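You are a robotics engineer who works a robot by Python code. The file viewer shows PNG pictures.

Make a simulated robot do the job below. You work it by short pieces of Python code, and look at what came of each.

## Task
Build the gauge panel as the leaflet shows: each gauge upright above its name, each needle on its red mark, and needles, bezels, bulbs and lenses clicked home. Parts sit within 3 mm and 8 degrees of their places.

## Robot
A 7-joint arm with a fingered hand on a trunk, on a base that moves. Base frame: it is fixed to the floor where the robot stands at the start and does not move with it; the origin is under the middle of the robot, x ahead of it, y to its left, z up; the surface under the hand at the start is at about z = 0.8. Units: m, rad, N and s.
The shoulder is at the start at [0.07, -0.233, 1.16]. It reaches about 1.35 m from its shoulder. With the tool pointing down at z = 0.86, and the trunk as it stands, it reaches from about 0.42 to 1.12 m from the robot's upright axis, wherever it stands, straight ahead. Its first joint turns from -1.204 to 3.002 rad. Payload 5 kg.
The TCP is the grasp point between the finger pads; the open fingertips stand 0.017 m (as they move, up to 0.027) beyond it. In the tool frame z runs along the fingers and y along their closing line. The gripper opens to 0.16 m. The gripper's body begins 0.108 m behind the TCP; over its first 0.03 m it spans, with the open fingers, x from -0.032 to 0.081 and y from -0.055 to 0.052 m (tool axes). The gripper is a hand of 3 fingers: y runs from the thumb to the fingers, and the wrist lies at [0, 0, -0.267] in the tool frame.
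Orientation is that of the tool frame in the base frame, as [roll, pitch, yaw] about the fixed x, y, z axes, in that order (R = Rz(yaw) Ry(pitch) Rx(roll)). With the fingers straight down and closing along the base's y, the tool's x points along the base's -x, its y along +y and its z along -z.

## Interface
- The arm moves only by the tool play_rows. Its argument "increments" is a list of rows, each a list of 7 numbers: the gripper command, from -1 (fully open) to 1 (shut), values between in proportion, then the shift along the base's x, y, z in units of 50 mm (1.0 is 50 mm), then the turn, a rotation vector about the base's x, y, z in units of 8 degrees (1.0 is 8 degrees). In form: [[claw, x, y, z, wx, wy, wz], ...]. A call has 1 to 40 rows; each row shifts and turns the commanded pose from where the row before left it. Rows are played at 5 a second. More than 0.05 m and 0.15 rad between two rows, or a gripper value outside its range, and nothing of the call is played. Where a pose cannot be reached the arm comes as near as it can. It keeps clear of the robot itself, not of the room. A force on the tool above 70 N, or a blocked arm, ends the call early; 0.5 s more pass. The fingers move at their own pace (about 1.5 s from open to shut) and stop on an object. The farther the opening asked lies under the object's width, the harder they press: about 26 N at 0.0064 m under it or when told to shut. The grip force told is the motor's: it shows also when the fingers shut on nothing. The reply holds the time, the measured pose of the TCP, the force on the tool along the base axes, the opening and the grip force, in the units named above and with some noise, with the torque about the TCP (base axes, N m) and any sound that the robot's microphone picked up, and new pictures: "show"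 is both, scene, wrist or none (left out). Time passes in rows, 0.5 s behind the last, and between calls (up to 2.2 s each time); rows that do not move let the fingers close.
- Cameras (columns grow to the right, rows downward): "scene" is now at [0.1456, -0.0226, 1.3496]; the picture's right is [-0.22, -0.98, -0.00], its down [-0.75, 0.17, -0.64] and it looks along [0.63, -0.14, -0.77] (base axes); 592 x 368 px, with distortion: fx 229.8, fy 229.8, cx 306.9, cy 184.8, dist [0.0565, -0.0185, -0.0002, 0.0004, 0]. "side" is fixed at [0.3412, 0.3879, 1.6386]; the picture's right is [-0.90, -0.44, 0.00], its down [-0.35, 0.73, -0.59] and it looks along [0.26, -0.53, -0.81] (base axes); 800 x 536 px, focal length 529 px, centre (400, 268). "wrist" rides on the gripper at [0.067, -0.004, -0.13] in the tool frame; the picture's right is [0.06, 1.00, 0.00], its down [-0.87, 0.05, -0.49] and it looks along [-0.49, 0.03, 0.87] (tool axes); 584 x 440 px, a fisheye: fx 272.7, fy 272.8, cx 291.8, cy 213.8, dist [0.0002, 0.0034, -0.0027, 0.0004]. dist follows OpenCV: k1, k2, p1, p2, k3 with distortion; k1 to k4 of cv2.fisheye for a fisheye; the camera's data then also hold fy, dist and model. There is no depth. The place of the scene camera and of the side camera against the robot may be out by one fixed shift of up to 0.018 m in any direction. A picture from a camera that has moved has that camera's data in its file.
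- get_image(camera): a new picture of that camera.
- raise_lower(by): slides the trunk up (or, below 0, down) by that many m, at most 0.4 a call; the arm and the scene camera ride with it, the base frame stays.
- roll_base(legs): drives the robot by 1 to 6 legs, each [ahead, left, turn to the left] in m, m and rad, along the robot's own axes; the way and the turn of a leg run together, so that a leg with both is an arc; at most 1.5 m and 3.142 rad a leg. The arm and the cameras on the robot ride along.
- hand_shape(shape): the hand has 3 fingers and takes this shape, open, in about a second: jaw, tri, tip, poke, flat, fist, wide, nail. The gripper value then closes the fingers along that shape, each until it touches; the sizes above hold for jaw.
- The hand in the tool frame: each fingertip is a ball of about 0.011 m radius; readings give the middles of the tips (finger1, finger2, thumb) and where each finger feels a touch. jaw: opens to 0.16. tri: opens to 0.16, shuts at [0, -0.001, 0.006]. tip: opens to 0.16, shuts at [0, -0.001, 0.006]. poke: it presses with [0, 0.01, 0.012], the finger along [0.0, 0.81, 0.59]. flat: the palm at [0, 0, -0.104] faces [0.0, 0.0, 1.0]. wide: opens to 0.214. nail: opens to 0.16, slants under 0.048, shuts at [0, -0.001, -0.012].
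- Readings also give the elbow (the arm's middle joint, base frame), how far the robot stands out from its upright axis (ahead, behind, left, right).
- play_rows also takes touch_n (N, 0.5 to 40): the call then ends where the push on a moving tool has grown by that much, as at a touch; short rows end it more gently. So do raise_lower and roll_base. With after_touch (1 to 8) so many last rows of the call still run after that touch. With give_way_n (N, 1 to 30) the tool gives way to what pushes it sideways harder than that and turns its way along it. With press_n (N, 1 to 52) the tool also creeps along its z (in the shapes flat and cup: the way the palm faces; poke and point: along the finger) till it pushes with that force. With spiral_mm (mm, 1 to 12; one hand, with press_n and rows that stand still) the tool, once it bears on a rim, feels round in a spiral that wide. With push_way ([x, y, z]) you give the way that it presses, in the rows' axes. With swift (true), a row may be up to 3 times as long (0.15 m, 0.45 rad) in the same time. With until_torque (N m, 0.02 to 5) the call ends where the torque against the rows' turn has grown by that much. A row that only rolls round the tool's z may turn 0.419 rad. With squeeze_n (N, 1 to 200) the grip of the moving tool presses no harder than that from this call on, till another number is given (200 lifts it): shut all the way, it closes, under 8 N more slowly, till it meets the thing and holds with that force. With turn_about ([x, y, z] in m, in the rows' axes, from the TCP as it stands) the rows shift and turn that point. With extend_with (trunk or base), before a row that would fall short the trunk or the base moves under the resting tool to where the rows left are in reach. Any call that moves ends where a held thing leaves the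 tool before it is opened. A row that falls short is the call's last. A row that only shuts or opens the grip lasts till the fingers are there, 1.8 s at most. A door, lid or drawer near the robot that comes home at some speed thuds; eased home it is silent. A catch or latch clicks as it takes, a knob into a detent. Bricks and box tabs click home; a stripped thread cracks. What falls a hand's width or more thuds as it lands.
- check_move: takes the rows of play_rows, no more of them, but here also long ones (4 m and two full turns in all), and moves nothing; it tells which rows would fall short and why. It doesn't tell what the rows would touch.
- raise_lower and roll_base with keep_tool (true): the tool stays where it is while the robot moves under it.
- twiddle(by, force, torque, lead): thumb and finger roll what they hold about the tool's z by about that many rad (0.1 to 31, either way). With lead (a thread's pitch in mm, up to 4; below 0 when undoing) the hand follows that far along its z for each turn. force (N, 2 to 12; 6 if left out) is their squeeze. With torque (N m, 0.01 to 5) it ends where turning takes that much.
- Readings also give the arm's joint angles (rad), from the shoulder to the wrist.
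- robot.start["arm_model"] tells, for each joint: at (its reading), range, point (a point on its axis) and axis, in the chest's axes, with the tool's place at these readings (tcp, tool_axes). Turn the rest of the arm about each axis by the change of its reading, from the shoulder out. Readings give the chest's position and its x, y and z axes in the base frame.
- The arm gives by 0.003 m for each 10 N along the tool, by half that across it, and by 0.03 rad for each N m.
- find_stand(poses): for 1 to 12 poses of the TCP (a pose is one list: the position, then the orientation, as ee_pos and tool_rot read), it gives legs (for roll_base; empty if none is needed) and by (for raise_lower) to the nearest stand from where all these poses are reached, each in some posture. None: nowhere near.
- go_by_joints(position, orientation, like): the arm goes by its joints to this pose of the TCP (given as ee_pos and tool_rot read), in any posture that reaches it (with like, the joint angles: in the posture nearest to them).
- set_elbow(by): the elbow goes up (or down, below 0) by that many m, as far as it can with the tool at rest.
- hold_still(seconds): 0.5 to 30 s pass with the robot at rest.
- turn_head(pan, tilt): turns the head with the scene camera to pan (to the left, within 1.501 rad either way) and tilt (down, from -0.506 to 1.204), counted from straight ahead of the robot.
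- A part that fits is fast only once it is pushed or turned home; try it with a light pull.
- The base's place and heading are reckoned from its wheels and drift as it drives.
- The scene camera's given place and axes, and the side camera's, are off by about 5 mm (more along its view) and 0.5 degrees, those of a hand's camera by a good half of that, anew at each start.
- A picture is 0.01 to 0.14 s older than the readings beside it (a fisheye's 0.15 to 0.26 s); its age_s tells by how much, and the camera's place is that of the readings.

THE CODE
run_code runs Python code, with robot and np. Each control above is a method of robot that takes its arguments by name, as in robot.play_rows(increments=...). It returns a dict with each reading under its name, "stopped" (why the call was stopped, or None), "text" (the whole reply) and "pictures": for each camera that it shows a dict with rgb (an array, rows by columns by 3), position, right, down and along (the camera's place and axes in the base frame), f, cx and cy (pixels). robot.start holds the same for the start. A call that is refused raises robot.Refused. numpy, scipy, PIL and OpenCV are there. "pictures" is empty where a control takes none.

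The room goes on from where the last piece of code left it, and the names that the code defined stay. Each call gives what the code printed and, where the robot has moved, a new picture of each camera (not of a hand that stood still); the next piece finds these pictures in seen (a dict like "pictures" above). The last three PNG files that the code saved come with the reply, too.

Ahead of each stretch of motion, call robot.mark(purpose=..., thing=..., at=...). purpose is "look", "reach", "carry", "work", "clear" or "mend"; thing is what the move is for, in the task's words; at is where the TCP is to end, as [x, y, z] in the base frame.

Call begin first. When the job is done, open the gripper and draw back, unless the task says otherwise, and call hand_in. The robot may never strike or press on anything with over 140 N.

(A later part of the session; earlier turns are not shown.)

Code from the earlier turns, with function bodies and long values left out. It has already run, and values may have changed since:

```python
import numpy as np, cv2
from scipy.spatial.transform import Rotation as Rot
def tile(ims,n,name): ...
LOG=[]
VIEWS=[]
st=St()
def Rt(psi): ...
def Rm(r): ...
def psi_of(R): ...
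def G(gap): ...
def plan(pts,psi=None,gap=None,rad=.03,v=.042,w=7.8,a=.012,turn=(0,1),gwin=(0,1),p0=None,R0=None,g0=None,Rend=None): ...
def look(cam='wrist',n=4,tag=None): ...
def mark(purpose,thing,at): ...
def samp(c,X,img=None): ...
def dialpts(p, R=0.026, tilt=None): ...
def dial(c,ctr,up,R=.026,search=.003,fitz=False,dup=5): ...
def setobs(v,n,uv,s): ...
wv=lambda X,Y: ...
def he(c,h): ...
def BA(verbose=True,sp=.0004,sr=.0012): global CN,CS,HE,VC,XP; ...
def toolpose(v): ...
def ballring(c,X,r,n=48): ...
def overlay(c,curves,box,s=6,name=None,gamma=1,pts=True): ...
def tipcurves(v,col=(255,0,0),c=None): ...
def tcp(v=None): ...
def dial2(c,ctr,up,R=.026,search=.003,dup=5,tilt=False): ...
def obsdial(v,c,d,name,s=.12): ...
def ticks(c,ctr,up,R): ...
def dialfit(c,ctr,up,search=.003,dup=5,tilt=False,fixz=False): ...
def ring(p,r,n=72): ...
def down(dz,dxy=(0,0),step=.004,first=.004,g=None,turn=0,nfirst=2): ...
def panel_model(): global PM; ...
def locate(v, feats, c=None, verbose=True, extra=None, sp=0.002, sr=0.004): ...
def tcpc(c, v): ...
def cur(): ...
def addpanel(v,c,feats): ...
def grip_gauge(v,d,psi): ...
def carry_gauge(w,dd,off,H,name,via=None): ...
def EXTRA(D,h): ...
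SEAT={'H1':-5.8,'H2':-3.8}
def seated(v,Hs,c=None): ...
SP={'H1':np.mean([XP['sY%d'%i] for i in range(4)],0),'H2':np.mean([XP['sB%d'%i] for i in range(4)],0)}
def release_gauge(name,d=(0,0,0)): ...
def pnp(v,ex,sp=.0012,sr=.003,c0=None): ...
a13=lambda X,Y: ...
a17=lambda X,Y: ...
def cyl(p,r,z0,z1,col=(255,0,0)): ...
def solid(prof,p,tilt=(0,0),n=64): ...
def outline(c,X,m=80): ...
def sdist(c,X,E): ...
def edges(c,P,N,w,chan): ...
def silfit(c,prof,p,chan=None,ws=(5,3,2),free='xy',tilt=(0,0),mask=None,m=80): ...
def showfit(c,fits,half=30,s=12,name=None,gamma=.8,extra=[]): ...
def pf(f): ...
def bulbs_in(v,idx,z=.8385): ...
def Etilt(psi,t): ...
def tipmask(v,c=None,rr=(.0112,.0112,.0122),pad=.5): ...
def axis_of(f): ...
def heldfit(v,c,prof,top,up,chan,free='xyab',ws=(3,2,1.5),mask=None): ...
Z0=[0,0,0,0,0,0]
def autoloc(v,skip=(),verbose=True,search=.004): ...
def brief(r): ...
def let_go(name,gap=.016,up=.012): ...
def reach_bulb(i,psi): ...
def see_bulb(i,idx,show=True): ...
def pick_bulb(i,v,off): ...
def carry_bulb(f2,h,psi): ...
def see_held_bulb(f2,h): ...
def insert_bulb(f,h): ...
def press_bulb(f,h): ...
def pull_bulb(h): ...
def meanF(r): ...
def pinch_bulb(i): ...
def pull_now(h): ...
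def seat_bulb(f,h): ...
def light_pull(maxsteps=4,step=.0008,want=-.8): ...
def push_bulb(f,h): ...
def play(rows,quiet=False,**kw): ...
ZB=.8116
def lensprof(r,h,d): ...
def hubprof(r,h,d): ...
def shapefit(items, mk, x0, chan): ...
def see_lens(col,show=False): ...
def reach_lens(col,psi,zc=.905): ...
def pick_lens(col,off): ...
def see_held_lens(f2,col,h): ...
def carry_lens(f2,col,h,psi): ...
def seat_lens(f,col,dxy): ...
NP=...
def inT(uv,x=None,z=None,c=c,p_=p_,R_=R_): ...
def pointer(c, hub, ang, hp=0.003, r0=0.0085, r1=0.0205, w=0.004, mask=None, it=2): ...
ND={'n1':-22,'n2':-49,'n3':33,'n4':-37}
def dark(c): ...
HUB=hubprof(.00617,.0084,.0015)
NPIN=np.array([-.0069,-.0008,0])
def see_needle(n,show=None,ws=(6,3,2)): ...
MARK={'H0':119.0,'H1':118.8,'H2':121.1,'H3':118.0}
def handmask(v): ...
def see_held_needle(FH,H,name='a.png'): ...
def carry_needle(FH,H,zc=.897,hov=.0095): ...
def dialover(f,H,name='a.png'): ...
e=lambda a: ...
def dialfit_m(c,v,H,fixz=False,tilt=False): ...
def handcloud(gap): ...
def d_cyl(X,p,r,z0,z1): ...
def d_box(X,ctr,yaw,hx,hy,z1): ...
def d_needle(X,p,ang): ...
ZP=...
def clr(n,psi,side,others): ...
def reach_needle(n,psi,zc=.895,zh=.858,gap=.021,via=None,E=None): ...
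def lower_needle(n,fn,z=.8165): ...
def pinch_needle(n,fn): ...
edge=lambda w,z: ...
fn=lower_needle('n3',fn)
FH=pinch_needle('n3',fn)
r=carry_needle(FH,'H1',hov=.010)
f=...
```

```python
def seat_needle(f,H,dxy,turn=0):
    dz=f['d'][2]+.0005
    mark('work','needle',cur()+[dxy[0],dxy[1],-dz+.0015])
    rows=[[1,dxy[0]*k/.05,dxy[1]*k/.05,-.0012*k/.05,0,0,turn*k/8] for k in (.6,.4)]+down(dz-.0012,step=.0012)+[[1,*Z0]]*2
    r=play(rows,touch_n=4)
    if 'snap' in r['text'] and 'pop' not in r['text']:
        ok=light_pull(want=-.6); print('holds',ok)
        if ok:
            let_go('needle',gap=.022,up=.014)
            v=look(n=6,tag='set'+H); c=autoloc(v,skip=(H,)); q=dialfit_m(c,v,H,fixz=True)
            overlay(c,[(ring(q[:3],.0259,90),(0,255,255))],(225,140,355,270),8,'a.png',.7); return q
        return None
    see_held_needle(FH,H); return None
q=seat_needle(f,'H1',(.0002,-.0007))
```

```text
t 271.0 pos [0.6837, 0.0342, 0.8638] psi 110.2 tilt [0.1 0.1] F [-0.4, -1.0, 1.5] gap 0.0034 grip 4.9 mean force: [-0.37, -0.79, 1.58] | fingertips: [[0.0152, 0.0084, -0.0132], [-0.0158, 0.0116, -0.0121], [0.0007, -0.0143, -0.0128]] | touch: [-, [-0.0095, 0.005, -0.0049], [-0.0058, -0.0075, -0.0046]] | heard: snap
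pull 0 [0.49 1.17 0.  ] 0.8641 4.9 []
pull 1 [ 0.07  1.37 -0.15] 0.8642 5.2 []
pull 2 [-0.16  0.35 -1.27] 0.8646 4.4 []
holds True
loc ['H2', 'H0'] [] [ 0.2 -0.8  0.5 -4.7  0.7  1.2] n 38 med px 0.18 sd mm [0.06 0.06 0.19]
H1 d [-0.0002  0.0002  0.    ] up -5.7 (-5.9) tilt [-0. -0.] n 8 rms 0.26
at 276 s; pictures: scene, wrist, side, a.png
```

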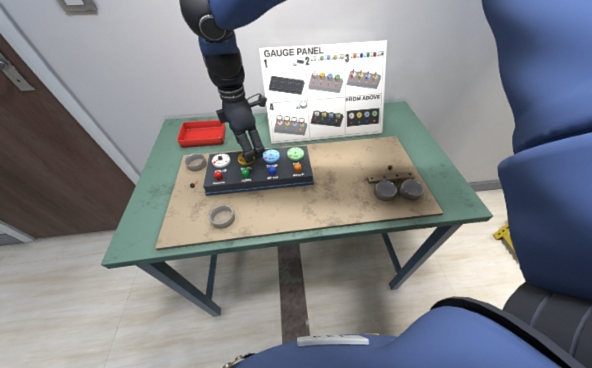

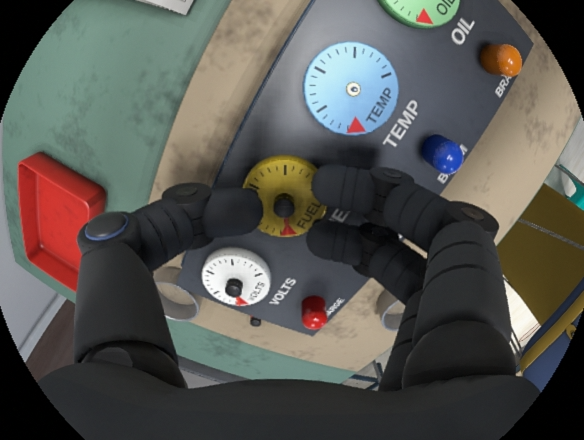

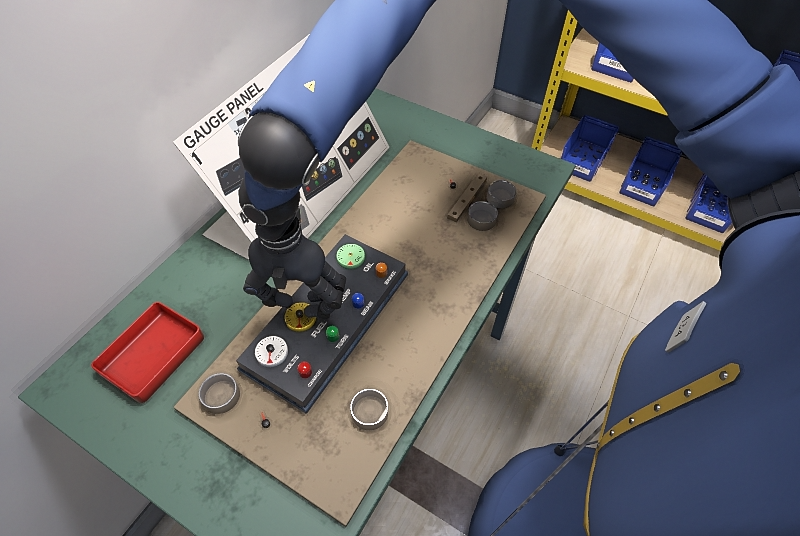

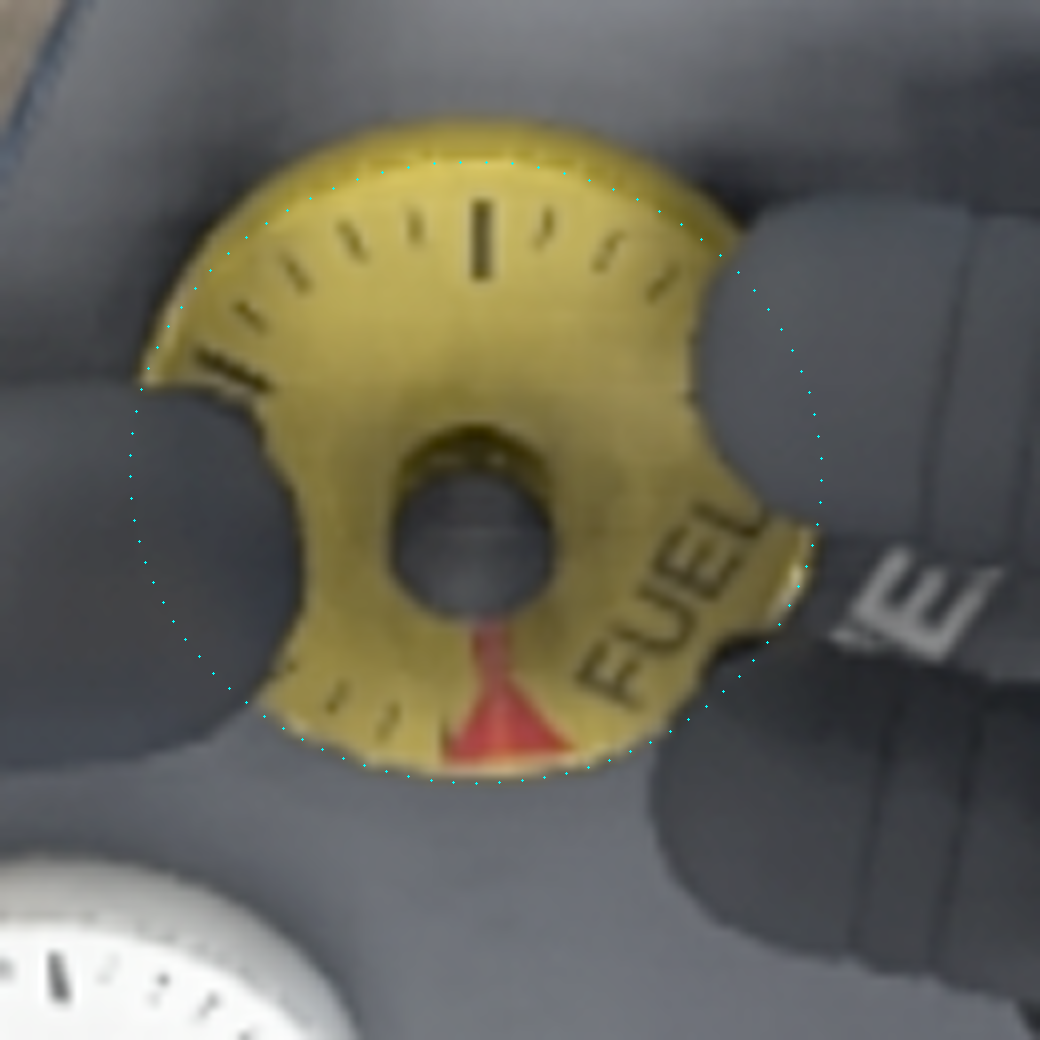

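```python
SP['H1']=SP['H1']+[-.0002,.0002,0]; SEAT['H1']=-5.8
NP['n4']=np.array([.6473,.2149,ZB]); ND['n4']=-36.6
for rows,kw,r in LOG[-14:]:
    l=[x for x in r['text'].split('\n') if x.startswith('joint')]
    print(r['ee_pos'],round(psi_of(Rm(r)),1),l)
def clr2(n,psi,side,gap,E=None):
    R=Rt(psi) if E is None else Rot.from_rotvec(E)*Rt(psi)
    p=NP[n]-R.apply([side*.0073,-.0007,0]); X=R.apply(handcloud(gap))+p
    return {'panel':round(d_box(X,(.654,.008),-5.2,.0675,.1565,.8521).min()*1000,1),'z0':round(d_cyl(X,ZP['z0'],.030,0,.834).min()*1000,1),'low':round((X[:,2].min()-ZB)*1000,1)}
for psi in (-48,-52,-55,-58):
    for t in (0,3,5):
        ax=np.array([np.cos(np.radians(psi)),np.sin(np.radians(psi)),0])
        print(psi,t,clr2('n4',psi,-1,.019,-ax*np.radians(t)),clr2('n4',psi,-1,.019,-np.array([1,0,0])*np.radians(t)))
for psi in (100,104,108): print('side+',psi,clr2('n4',psi,1,.019))
for psi in (88,93,98,103,108): print('side-',psi,clr2('n4',psi,-1,.019))
```

```text
[0.6931, 0.1125, 0.8646] 129.0 ['joint angles: [2.059, 0.108, -2.077, 1.803, -1.03, 0.368, -0.581]', "joints allow a turn about the tool's z of: [3.665, -2.618]"]
[0.6943, 0.1137, 0.865] 129.0 ['joint angles: [2.061, 0.108, -2.077, 1.803, -1.03, 0.37, -0.581]', "joints allow a turn about the tool's z of: [3.665, -2.618]"]
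[0.6932, 0.1132, 0.8643] 129.0 ['joint angles: [2.061, 0.108, -2.077, 1.801, -1.031, 0.37, -0.581]', "joints allow a turn about the tool's z of: [3.665, -2.618]"]
[0.6931, 0.1143, 0.8796] 129.0 ['joint angles: [2.077, 0.113, -2.065, 1.803, -1.042, 0.387, -0.583]', "joints allow a turn about the tool's z of: [3.665, -2.618]"]
[0.6644, 0.24, 0.8588] 26.7 ['joint angles: [1.915, -0.052, -1.876, 1.641, -1.225, 0.321, 1.23]', "joints allow a turn about the tool's z of: [1.745, -4.014]"]
[0.6604, 0.2396, 0.8164] 26.8 ['joint angles: [1.878, -0.059, -1.909, 1.648, -1.194, 0.278, 1.239]', "joints allow a turn about the tool's z of: [1.745, -4.014]"]
[0.6617, 0.2376, 0.8109] 26.8 ['joint angles: [1.869, -0.061, -1.915, 1.646, -1.19, 0.271, 1.239]', "joints allow a turn about the tool's z of: [1.745, -3.84]"]
[0.6618, 0.2374, 0.8104] 26.8 ['joint angles: [1.869, -0.059, -1.915, 1.646, -1.189, 0.267, 1.239]', "joints allow a turn about the tool's z of: [1.745, -3.84]"]
[0.6823, 0.0349, 0.8698] 110.3 ['joint angles: [2.093, 0.239, -2.107, 1.915, -1.03, 0.342, -0.291]', "joints allow a turn about the tool's z of: [3.316, -2.793]"]
[0.6837, 0.0342, 0.8638] 110.2 ['joint angles: [2.084, 0.239, -2.11, 1.915, -1.028, 0.332, -0.29]', "joints allow a turn about the tool's z of: [3.316, -2.793]"]
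[0.6831, 0.035, 0.8641] 110.2 ['joint angles: [2.086, 0.239, -2.108, 1.916, -1.028, 0.333, -0.29]', "joints allow a turn about the tool's z of: [3.316, -2.793]"]
[0.6831, 0.0349, 0.8642] 110.2 ['joint angles: [2.086, 0.239, -2.108, 1.916, -1.028, 0.333, -0.29]', "joints allow a turn about the tool's z of: [3.316, -2.793]"]
[0.6834, 0.0352, 0.8646] 110.2 ['joint angles: [2.086, 0.239, -2.108, 1.915, -1.03, 0.333, -0.29]', "joints allow a turn about the tool's z of: [3.316, -2.793]"]
[0.6848, 0.0341, 0.8797] 110.2 ['joint angles: [2.108, 0.241, -2.105, 1.915, -1.031, 0.358, -0.291]', "joints allow a turn about the tool's z of: [3.316, -2.793]"]
-48 0 {'panel': np.float64(-0.1), 'z0': np.float64(19.0), 'low': np.float64(0.0)} {'panel': np.float64(-0.1), 'z0': np.float64(19.0), 'low': np.float64(0.0)}
-48 3 {'panel': np.float64(1.6), 'z0': np.float64(18.8), 'low': np.float64(-1.1)} {'panel': np.float64(2.0), 'z0': np.float64(19.6), 'low': np.float64(-1.8)}
-48 5 {'panel': np.float64(2.5), 'z0': np.float64(18.8), 'low': np.float64(-1.9)} {'panel': np.float64(2.8), 'z0': np.float64(20.0), 'low': np.float64(-3.1)}
-52 0 {'panel': np.float64(0.9), 'z0': np.float64(15.5), 'low': np.float64(0.0)} {'panel': np.float64(0.9), 'z0': np.float64(15.5), 'low': np.float64(0.0)}
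-52 3 {'panel': np.float64(4.1), 'z0': np.float64(15.3), 'low': np.float64(-1.1)} {'panel': np.float64(4.0), 'z0': np.float64(16.2), 'low': np.float64(-1.8)}
-52 5 {'panel': np.float64(5.0), 'z0': np.float64(15.1), 'low': np.float64(-1.9)} {'panel': np.float64(5.4), 'z0': np.float64(16.5), 'low': np.float64(-3.1)}
-55 0 {'panel': np.float64(3.4), 'z0': np.float64(13.1), 'low': np.float64(0.0)} {'panel': np.float64(3.4), 'z0': np.float64(13.1), 'low': np.float64(0.0)}
-55 3 {'panel': np.float64(5.5), 'z0': np.float64(12.8), 'low': np.float64(-1.1)} {'panel': np.float64(6.1), 'z0': np.float64(13.7), 'low': np.float64(-1.8)}
-55 5 {'panel': np.float64(7.1), 'z0': np.float64(12.6), 'low': np.float64(-1.9)} {'panel': np.float64(7.6), 'z0': np.float64(14.1), 'low': np.float64(-3.1)}
-58 0 {'panel': np.float64(6.7), 'z0': np.float64(10.9), 'low': np.float64(0.0)} {'panel': np.float64(6.7), 'z0': np.float64(10.9), 'low': np.float64(0.0)}
-58 3 {'panel': np.float64(8.0), 'z0': np.float64(10.5), 'low': np.float64(-1.1)} {'panel': np.float64(9.0), 'z0': np.float64(11.5), 'low': np.float64(-1.8)}
-58 5 {'panel': np.float64(9.1), 'z0': np.float64(10.2), 'low': np.float64(-1.9)} {'panel': np.float64(9.9), 'z0': np.float64(11.8), 'low': np.float64(-3.1)}
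side+ 100 {'panel': np.float64(16.6), 'z0': np.float64(5.4), 'low': np.float64(0.0)}
side+ 104 {'panel': np.float64(12.8), 'z0': np.float64(7.4), 'low': np.float64(0.0)}
side+ 108 {'panel': np.float64(9.1), 'z0': np.float64(10.0), 'low': np.float64(0.0)}
side- 88 {'panel': np.float64(12.4), 'z0': np.float64(0.8), 'low': np.float64(0.0)}
side- 93 {'panel': np.float64(8.3), 'z0': np.float64(0.8), 'low': np.float64(0.0)}
side- 98 {'panel': np.float64(3.9), 'z0': np.float64(0.8), 'low': np.float64(0.0)}
side- 103 {'panel': np.float64(-0.5), 'z0': np.float64(0.2), 'low': np.float64(0.0)}
side- 108 {'panel': np.float64(-4.3), 'z0': np.float64(0.6), 'low': np.float64(0.0)}
at 276 s; pictures: none, as the robot has not moved
```

```python
fn=reach_needle('n4',-56,gap=.019)
v=fn['v']; c=autoloc(v); p,R=tcpc(c,v); print(p,cur())
f4=silfit(c,HUB,NP['n4'],chan=[.2,.6,.6],ws=(6,3,2)); print(f4['p'])
overlay(c,[(edge(.1565,.8521),(0,255,255)),(edge(.1565,ZB),(255,255,0)),(ring(ZP['z0']+[0,0,.0215],.0295,60),(255,0,255))],(40,80,500,400),2.6,'b.png',.55)
```

```text
24
t 281.0 pos [0.6416, 0.2204, 0.8587] psi -56.0 tilt [-0.1 -0.3] F [1.1, -0.5, 0.0] gap 0.0208 grip 0.1 
n4 [-0.0018  0.0001 -0.0004] 0.09 80 in tool [-0.0054 -0.0014  0.0466] [np.float64(-36.9), np.float64(5e-05), np.float64(-36.7), 25]
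loc ['H0'] [] [ 0.5  1.1  2.6 -0.3 -0.1  0.2] n 17 med px 0.38 sd mm [0.68 0.97 0.92]
[0.6442 0.2216 0.8604] [0.6429 0.2205 0.8581]
[0.6465 0.2153 0.8116]
at 281 s; pictures: scene, wrist, side, a.png, b.png
```

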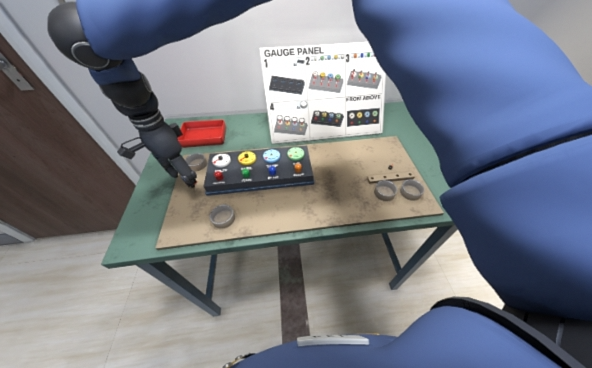

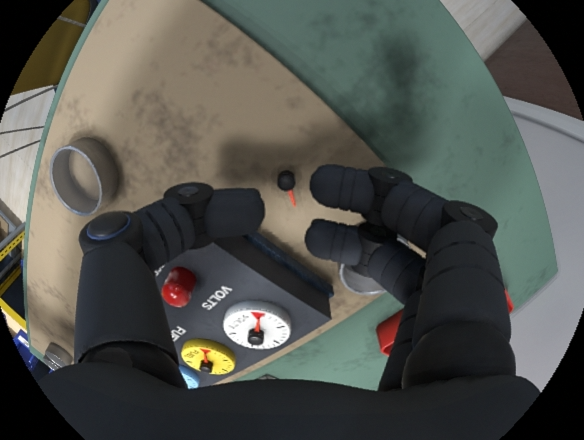

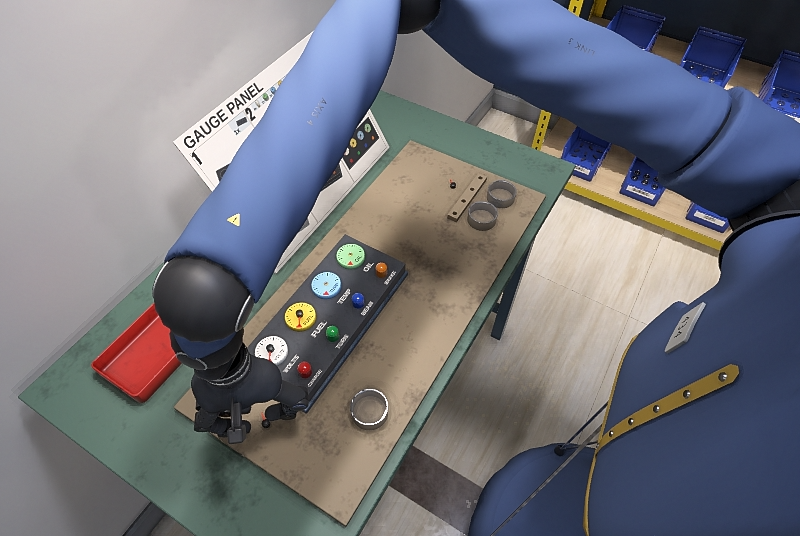

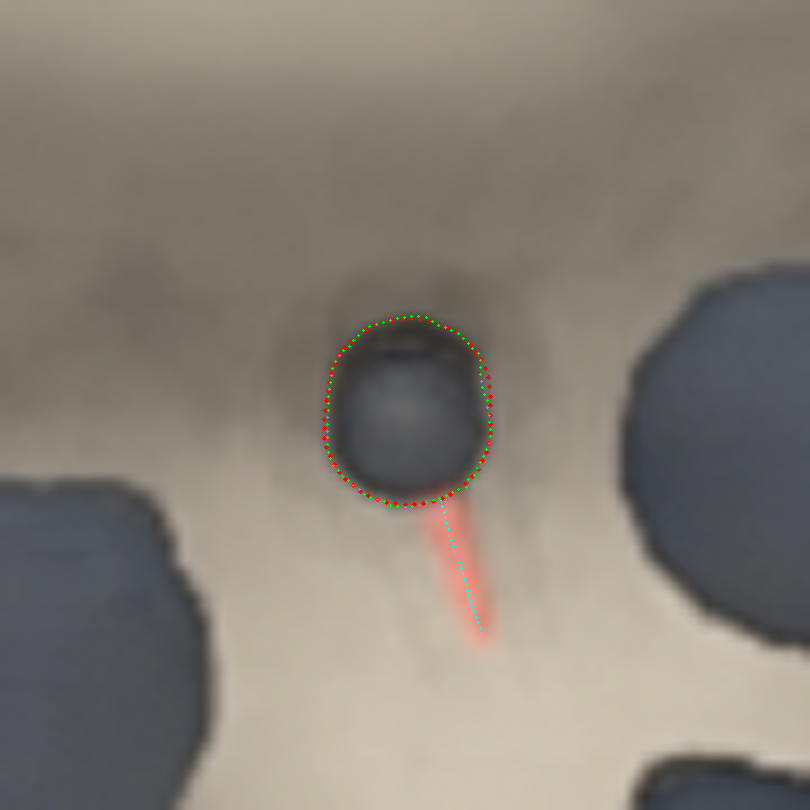

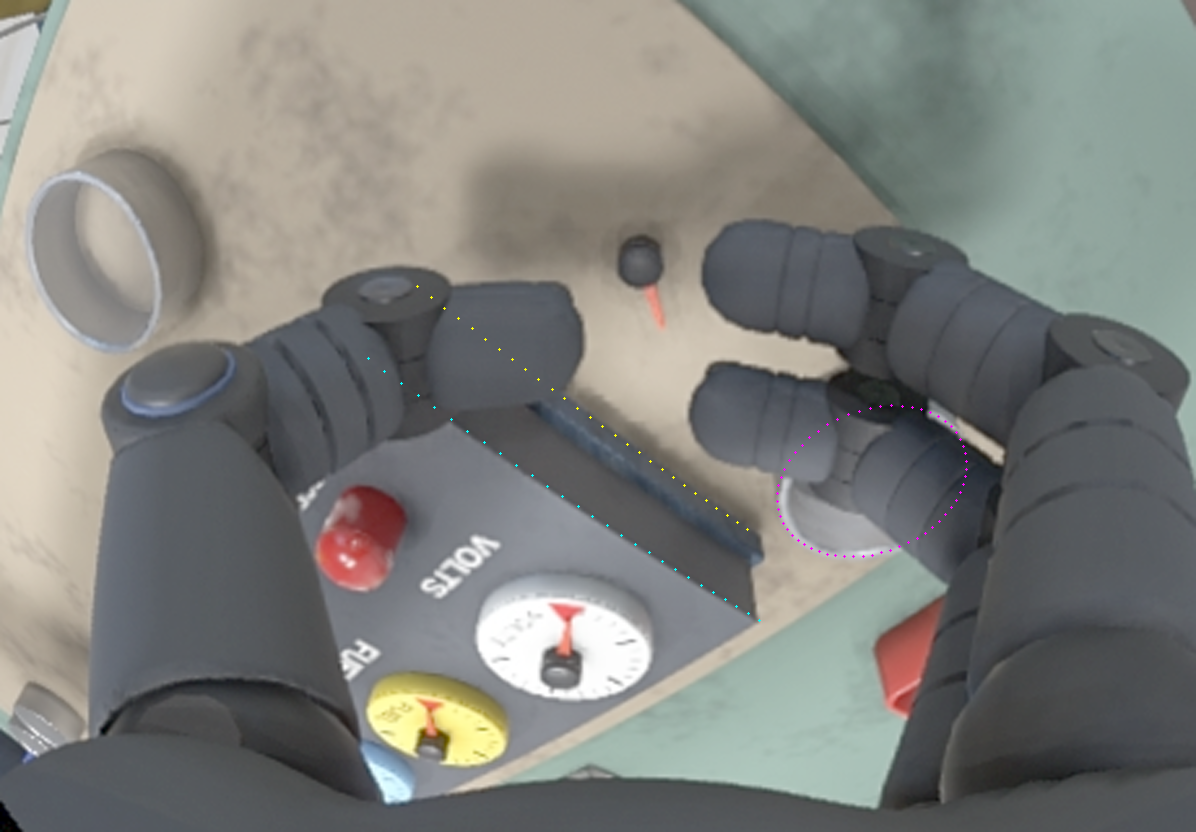

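```python
R=Rm(st.r); e=(R.apply(fn['off'])-R.apply(NPIN))[:2]; print(e)
h=cur()[2]-.8165
r=play(down(h-.018,e,step=.005,first=.008)+down(.018,step=.003),touch_n=2)
fn=see_needle('n4','a.png')
```

```text
[-0.0014  0.0006]
t 283.7 pos [0.6409, 0.2222, 0.8178] psi -55.8 tilt [-0.  -0.4] F [0.4, 0.1, -0.5] gap 0.0208 grip 0.1 
n4 [-0.0017 -0.0005 -0.0005] 0.13 79 in tool [-0.0069 -0.0013  0.0055] [np.float64(-37.7), np.float64(0.00028), np.float64(-36.6), 23]
at 284 s; pictures: scene, wrist, side, a.png
```

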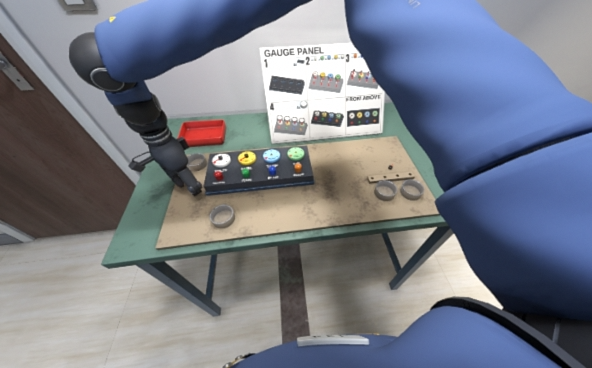

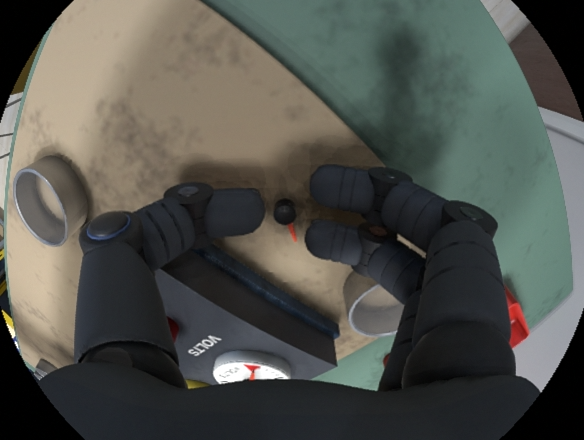

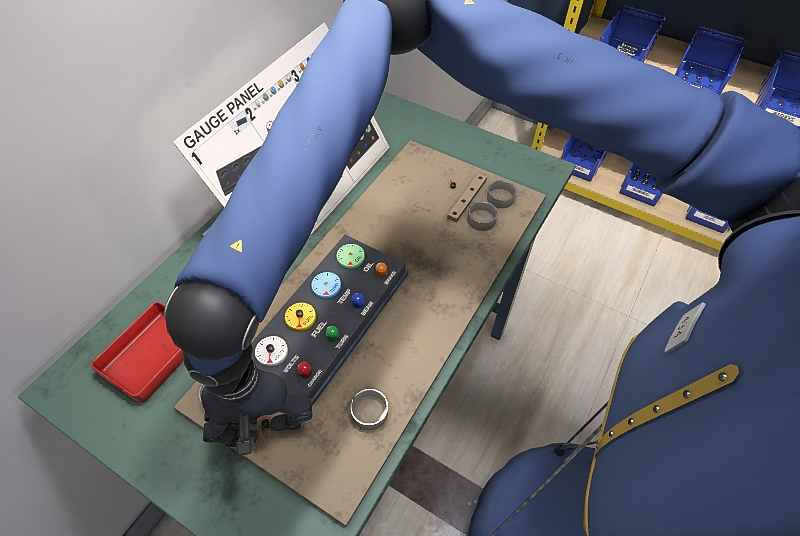

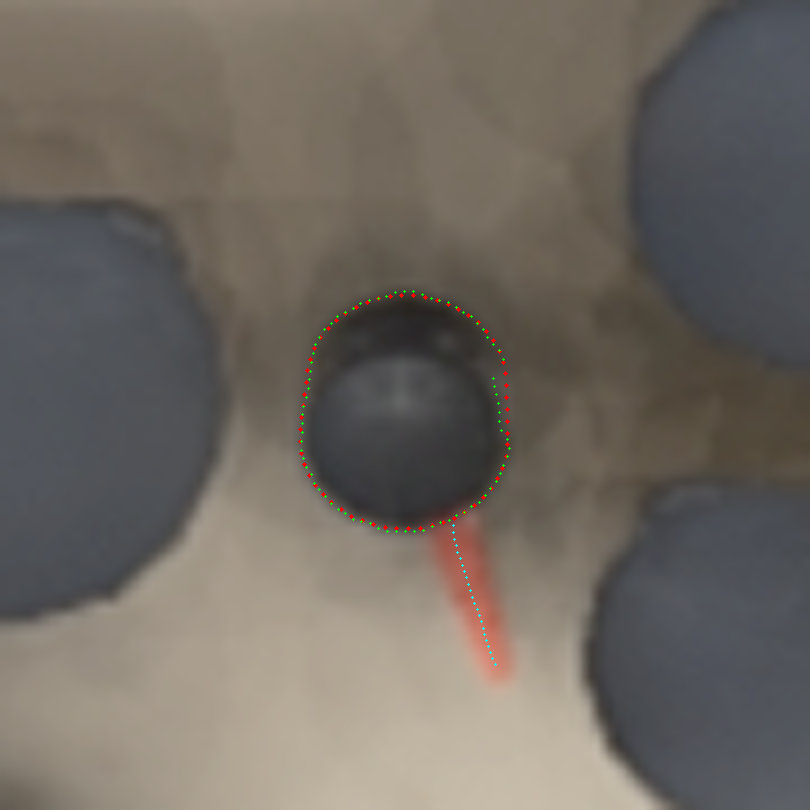

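```python
fn['off'][1]=-.001
FH=pinch_needle('n4',fn); print(FH and {k:FH[k] for k in ('off','rel')})
```

```text
t 285.0 pos [0.643, 0.2206, 0.81] psi -56.1 tilt [-0.1 -0.4] F [-0.1, 0.3, 1.1] gap 0.0208 grip 0.1 mean force: [0.09, -0.07, 0.03] | fingertips: [[0.0145, 0.0203, -0.0118], [-0.0151, 0.0206, -0.0121], [0.0002, -0.0222, -0.0138]] | touch: [[0.0161, 0.0197, -0.0009], -, -]
n4 [-0.0016 -0.0019  0.0004] 0.17 80 in tool [-0.0071 -0.0014 -0.0009] [np.float64(-37.3), np.float64(0.00014), np.float64(-36.8), 23]
t 286.7 pos [0.643, 0.2206, 0.8097] psi -55.9 tilt [ 0.1 -0.3] F [-1.0, 0.1, 2.4] gap 0.0033 grip 4.5 mean force: [-0.02, 0.45, 2.27] | fingertips: [[0.0143, 0.0081, -0.0134], [-0.0146, 0.0115, -0.0117], [0.0001, -0.0163, -0.0139]] | touch: [-, [-0.0117, 0.0059, -0.0027], [-0.0059, -0.007, -0.0061]]
top in tool [-0.0074 -0.0025 -0.0005] lean in tool [-0. -0.] lean in base [-0.1  0.2] med 0.31 n 50
top in tool [-0.0073 -0.0028 -0.0005] lean in tool [-0.5  3.8] lean in base [3.3 2. ] med 0.27 n 55
[np.float64(-67.6), np.float64(0.00512), np.float64(-49.1), 16]
{'off': array([-0.0074, -0.0025, -0.0005]), 'rel': np.float64(-2.4526584253362955)}
at 287 s; pictures: scene, wrist, side, a.png
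```

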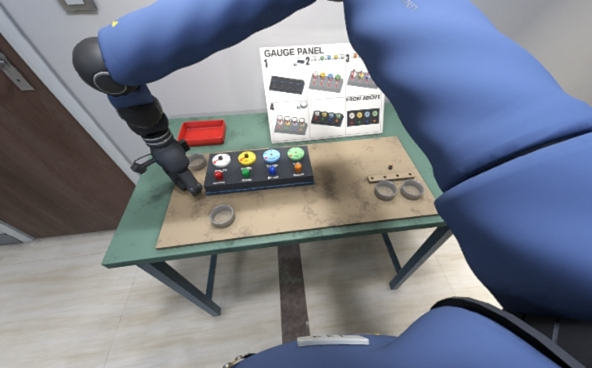

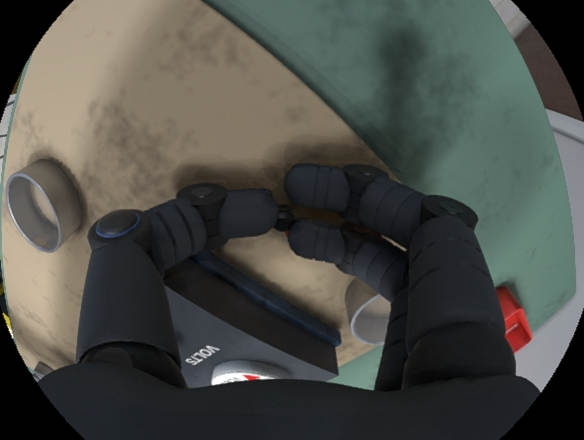

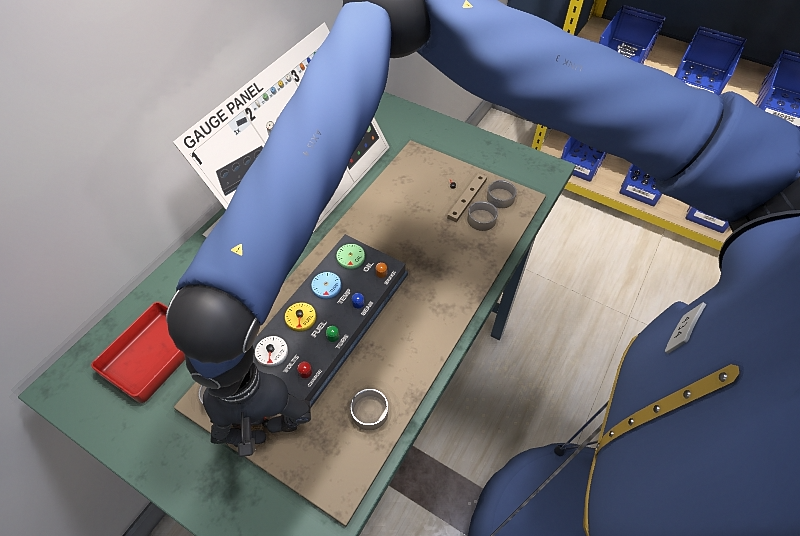

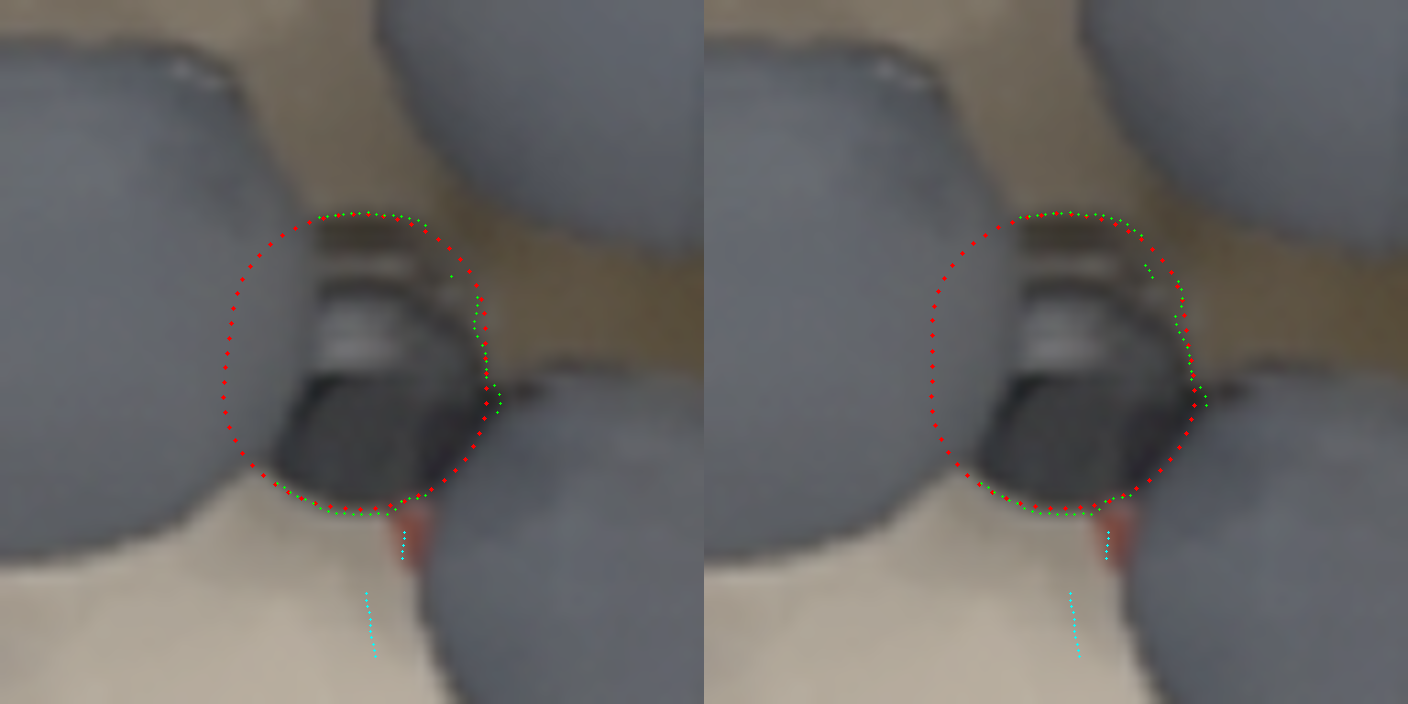

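```python
def pmodel(hub,ang,h=.0018):
    e=np.array([np.cos(np.radians(ang)),np.sin(np.radians(ang)),0]); n=np.array([-e[1],e[0],0]); rs=np.linspace(.006,.0225,18); w=np.interp(rs,[.006,.0225],[.0019,.0006])
    return np.concatenate([hub+[0,0,h]+rs[:,None]*e+s*w[:,None]*n for s in (-1,1)])
vb=[x for x in VIEWS if x['tag']=='n4'][-1]; cb=he(vb,HE); pb,Rb=toolpose(vb)
fb=silfit(cb,HUB,pb+Rb@np.array([-.0071,-.0014,-.0009]),chan=[.2,.6,.6],ws=(3,2)); 
vh=FH['v']; ch=he(vh,HE); ph,Rh_=toolpose(vh); hub=ph+Rh_@np.array([-.0074,-.0022,-.0009])
psb=psi_of(Rot.from_matrix(Rb)); psh=psi_of(Rot.from_matrix(Rh_))
ims=[overlay(cb,[(pmodel(fb['p'],psb+19.1),(0,255,255)),(solid(HUB,fb['p'],n=24),(255,0,0))],(265,200,310,250),15,None,.55),overlay(ch,[(pmodel(hub,psh+19.1),(0,255,255)),(solid(HUB,hub,n=24),(255,0,0))],(265,200,310,250),15,None,.55)]
tile(ims,2,'a.png')
```

```text
at 287 s; pictures: a.png
```

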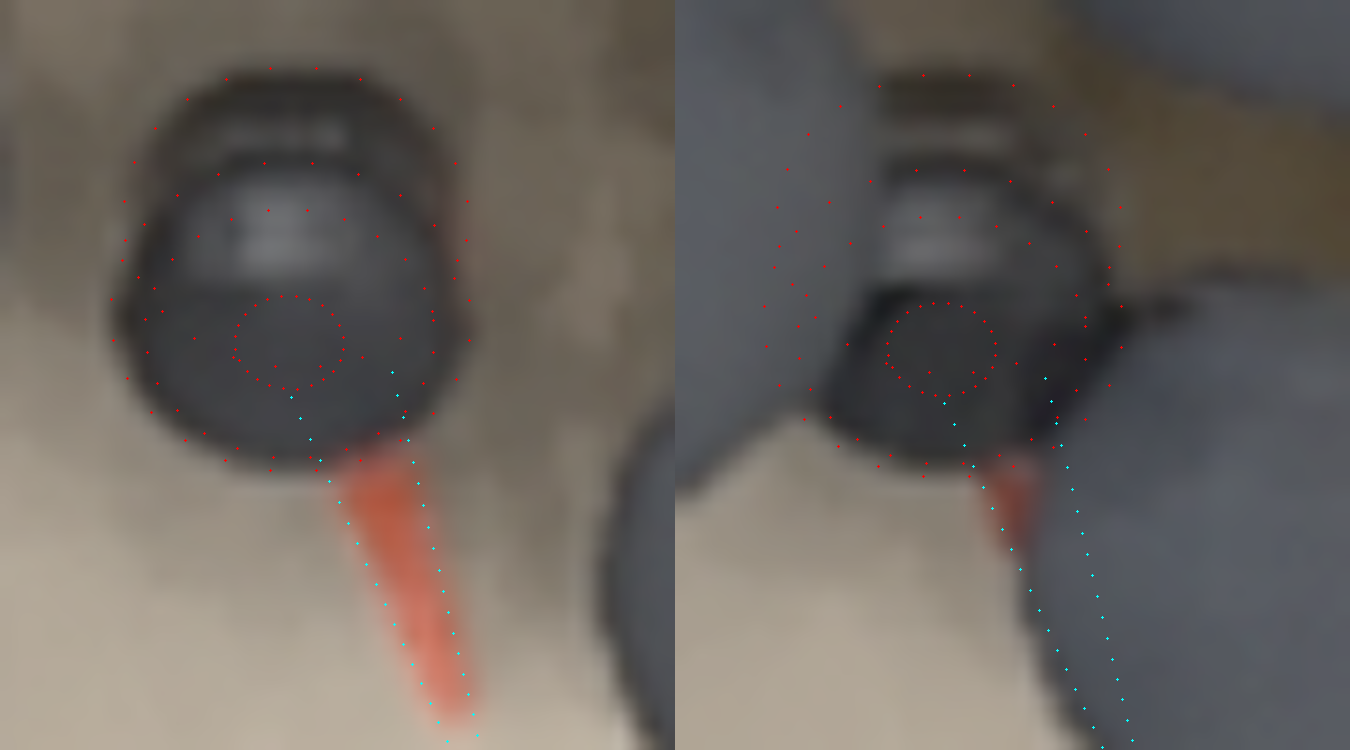

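```python
def carry_needle(FH,H,zc=.897,hov=.010,t0=.02):
    psi=MARK[H]-FH['rel']; tgt=SP[H]+[0,0,hov]-Rt(psi).apply(FH['off']); p0=cur(); d=(tgt-p0)[:2]; d=d/np.linalg.norm(d)*.003
    rows=[[1,0,0,.003/.05,0,0,0],[1,0,0,.008/.05,0,0,0]]; p1=p0+[0,0,.011]
    rows+=plan([[p0[0],p0[1],zc],[tgt[0]-d[0],tgt[1]-d[1],zc],tgt],psi=psi,rad=.014,p0=p1,turn=(t0,-.008))
    mark('carry','needle',tgt-[0,0,hov]); print(len(rows)); r=play(rows)
    return r
FH['off']=np.array([-.0073,-.0023,-.0008]); FH['rel']=18.5
r=carry_needle(FH,'H2',t0=.045)
if not r['stopped']: f=see_held_needle(FH,'H2'); dialover(f,'H2','b.png')
```

```text
27
t 292.6 pos [0.6746, -0.0392, 0.8698] psi 102.4 tilt [0.  0.1] F [0.1, -0.4, 0.2] gap 0.0028 grip 5.4 fingertips: [[0.0143, 0.0081, -0.0134], [-0.0146, 0.0117, -0.0112], [0.0008, -0.0152, -0.0135]] | touch: [-, [-0.0091, 0.0047, -0.0045], [-0.006, -0.0079, -0.0049]]
loc ['H1', 'H3'] [] [-0.3  0.  -1.2 -1.5  1.5  4.5] n 38 med px 0.23 sd mm [0.06 0.05 0.15]
top in tool [-0.0068 -0.0025 -0.0008] lean in tool [0. 0.] lean in base [0.  0.1] med 0.56 n 39
top in tool [-0.0069 -0.0031 -0.0008] lean in tool [1.2 9.6] lean in base [-9.1 -3.3] med 0.42 n 38
hub-spindle [0.0002 0.001  0.0074] tilted fit [0.0008 0.0012 0.0074] tcp-reading [ 0.0002 -0.0001 -0.0009] pointer [np.float64(91.6), np.float64(0.00666), np.float64(116.5), 7] mark 121.1
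at 293 s; pictures: scene, wrist, side, a.png, b.png
```

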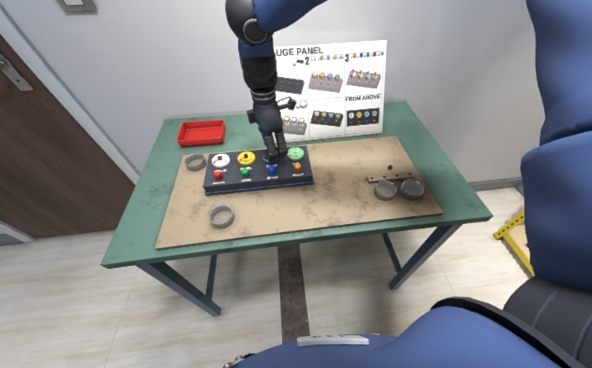

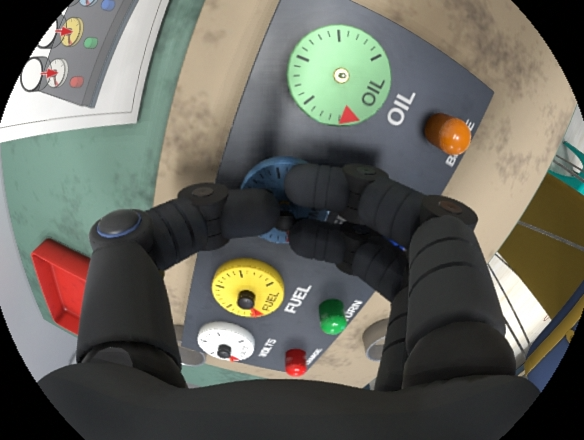

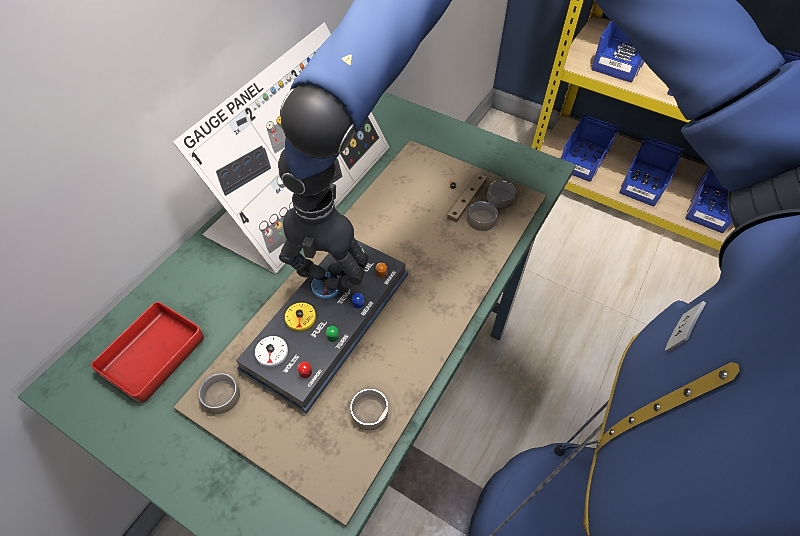

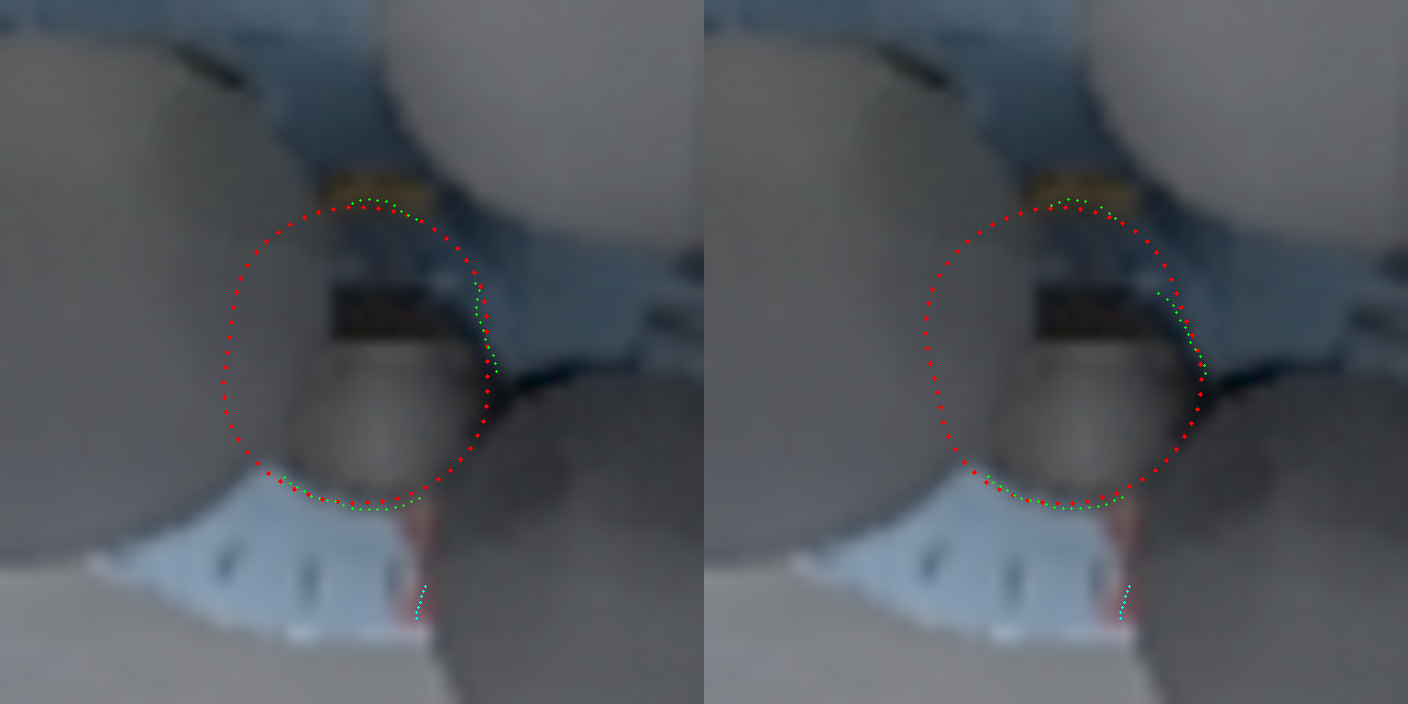

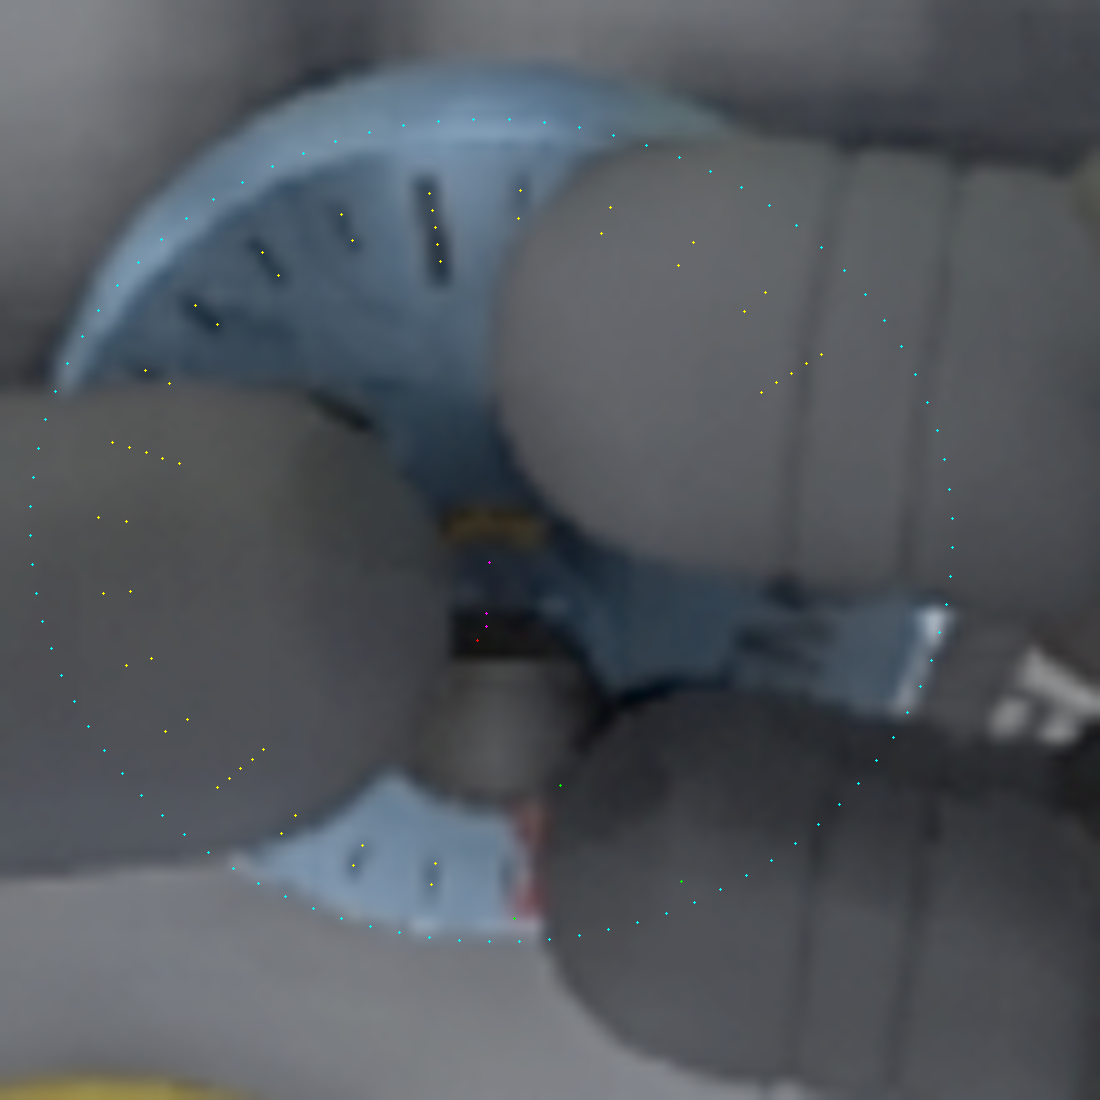

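```python
vv=f['v']; cc=he(vv,HE); pv,Rv=toolpose(vv); psv=psi_of(Rot.from_matrix(Rv)); hub2=pv+Rv@np.array([-.007,-.0021,-.0008])
ims=[overlay(ch,[(pmodel(hub,psh+19.1),(0,255,255)),(solid(HUB,hub,n=24),(255,0,0))],(265,200,310,250),15,None,.55),overlay(cc,[(pmodel(hub2,psv+19.1),(0,255,255)),(solid(HUB,hub2,n=24),(255,0,0))],(265,200,310,250),15,None,.55)]
tile(ims,2,'a.png')
```

```text
at 293 s; pictures: a.png
```

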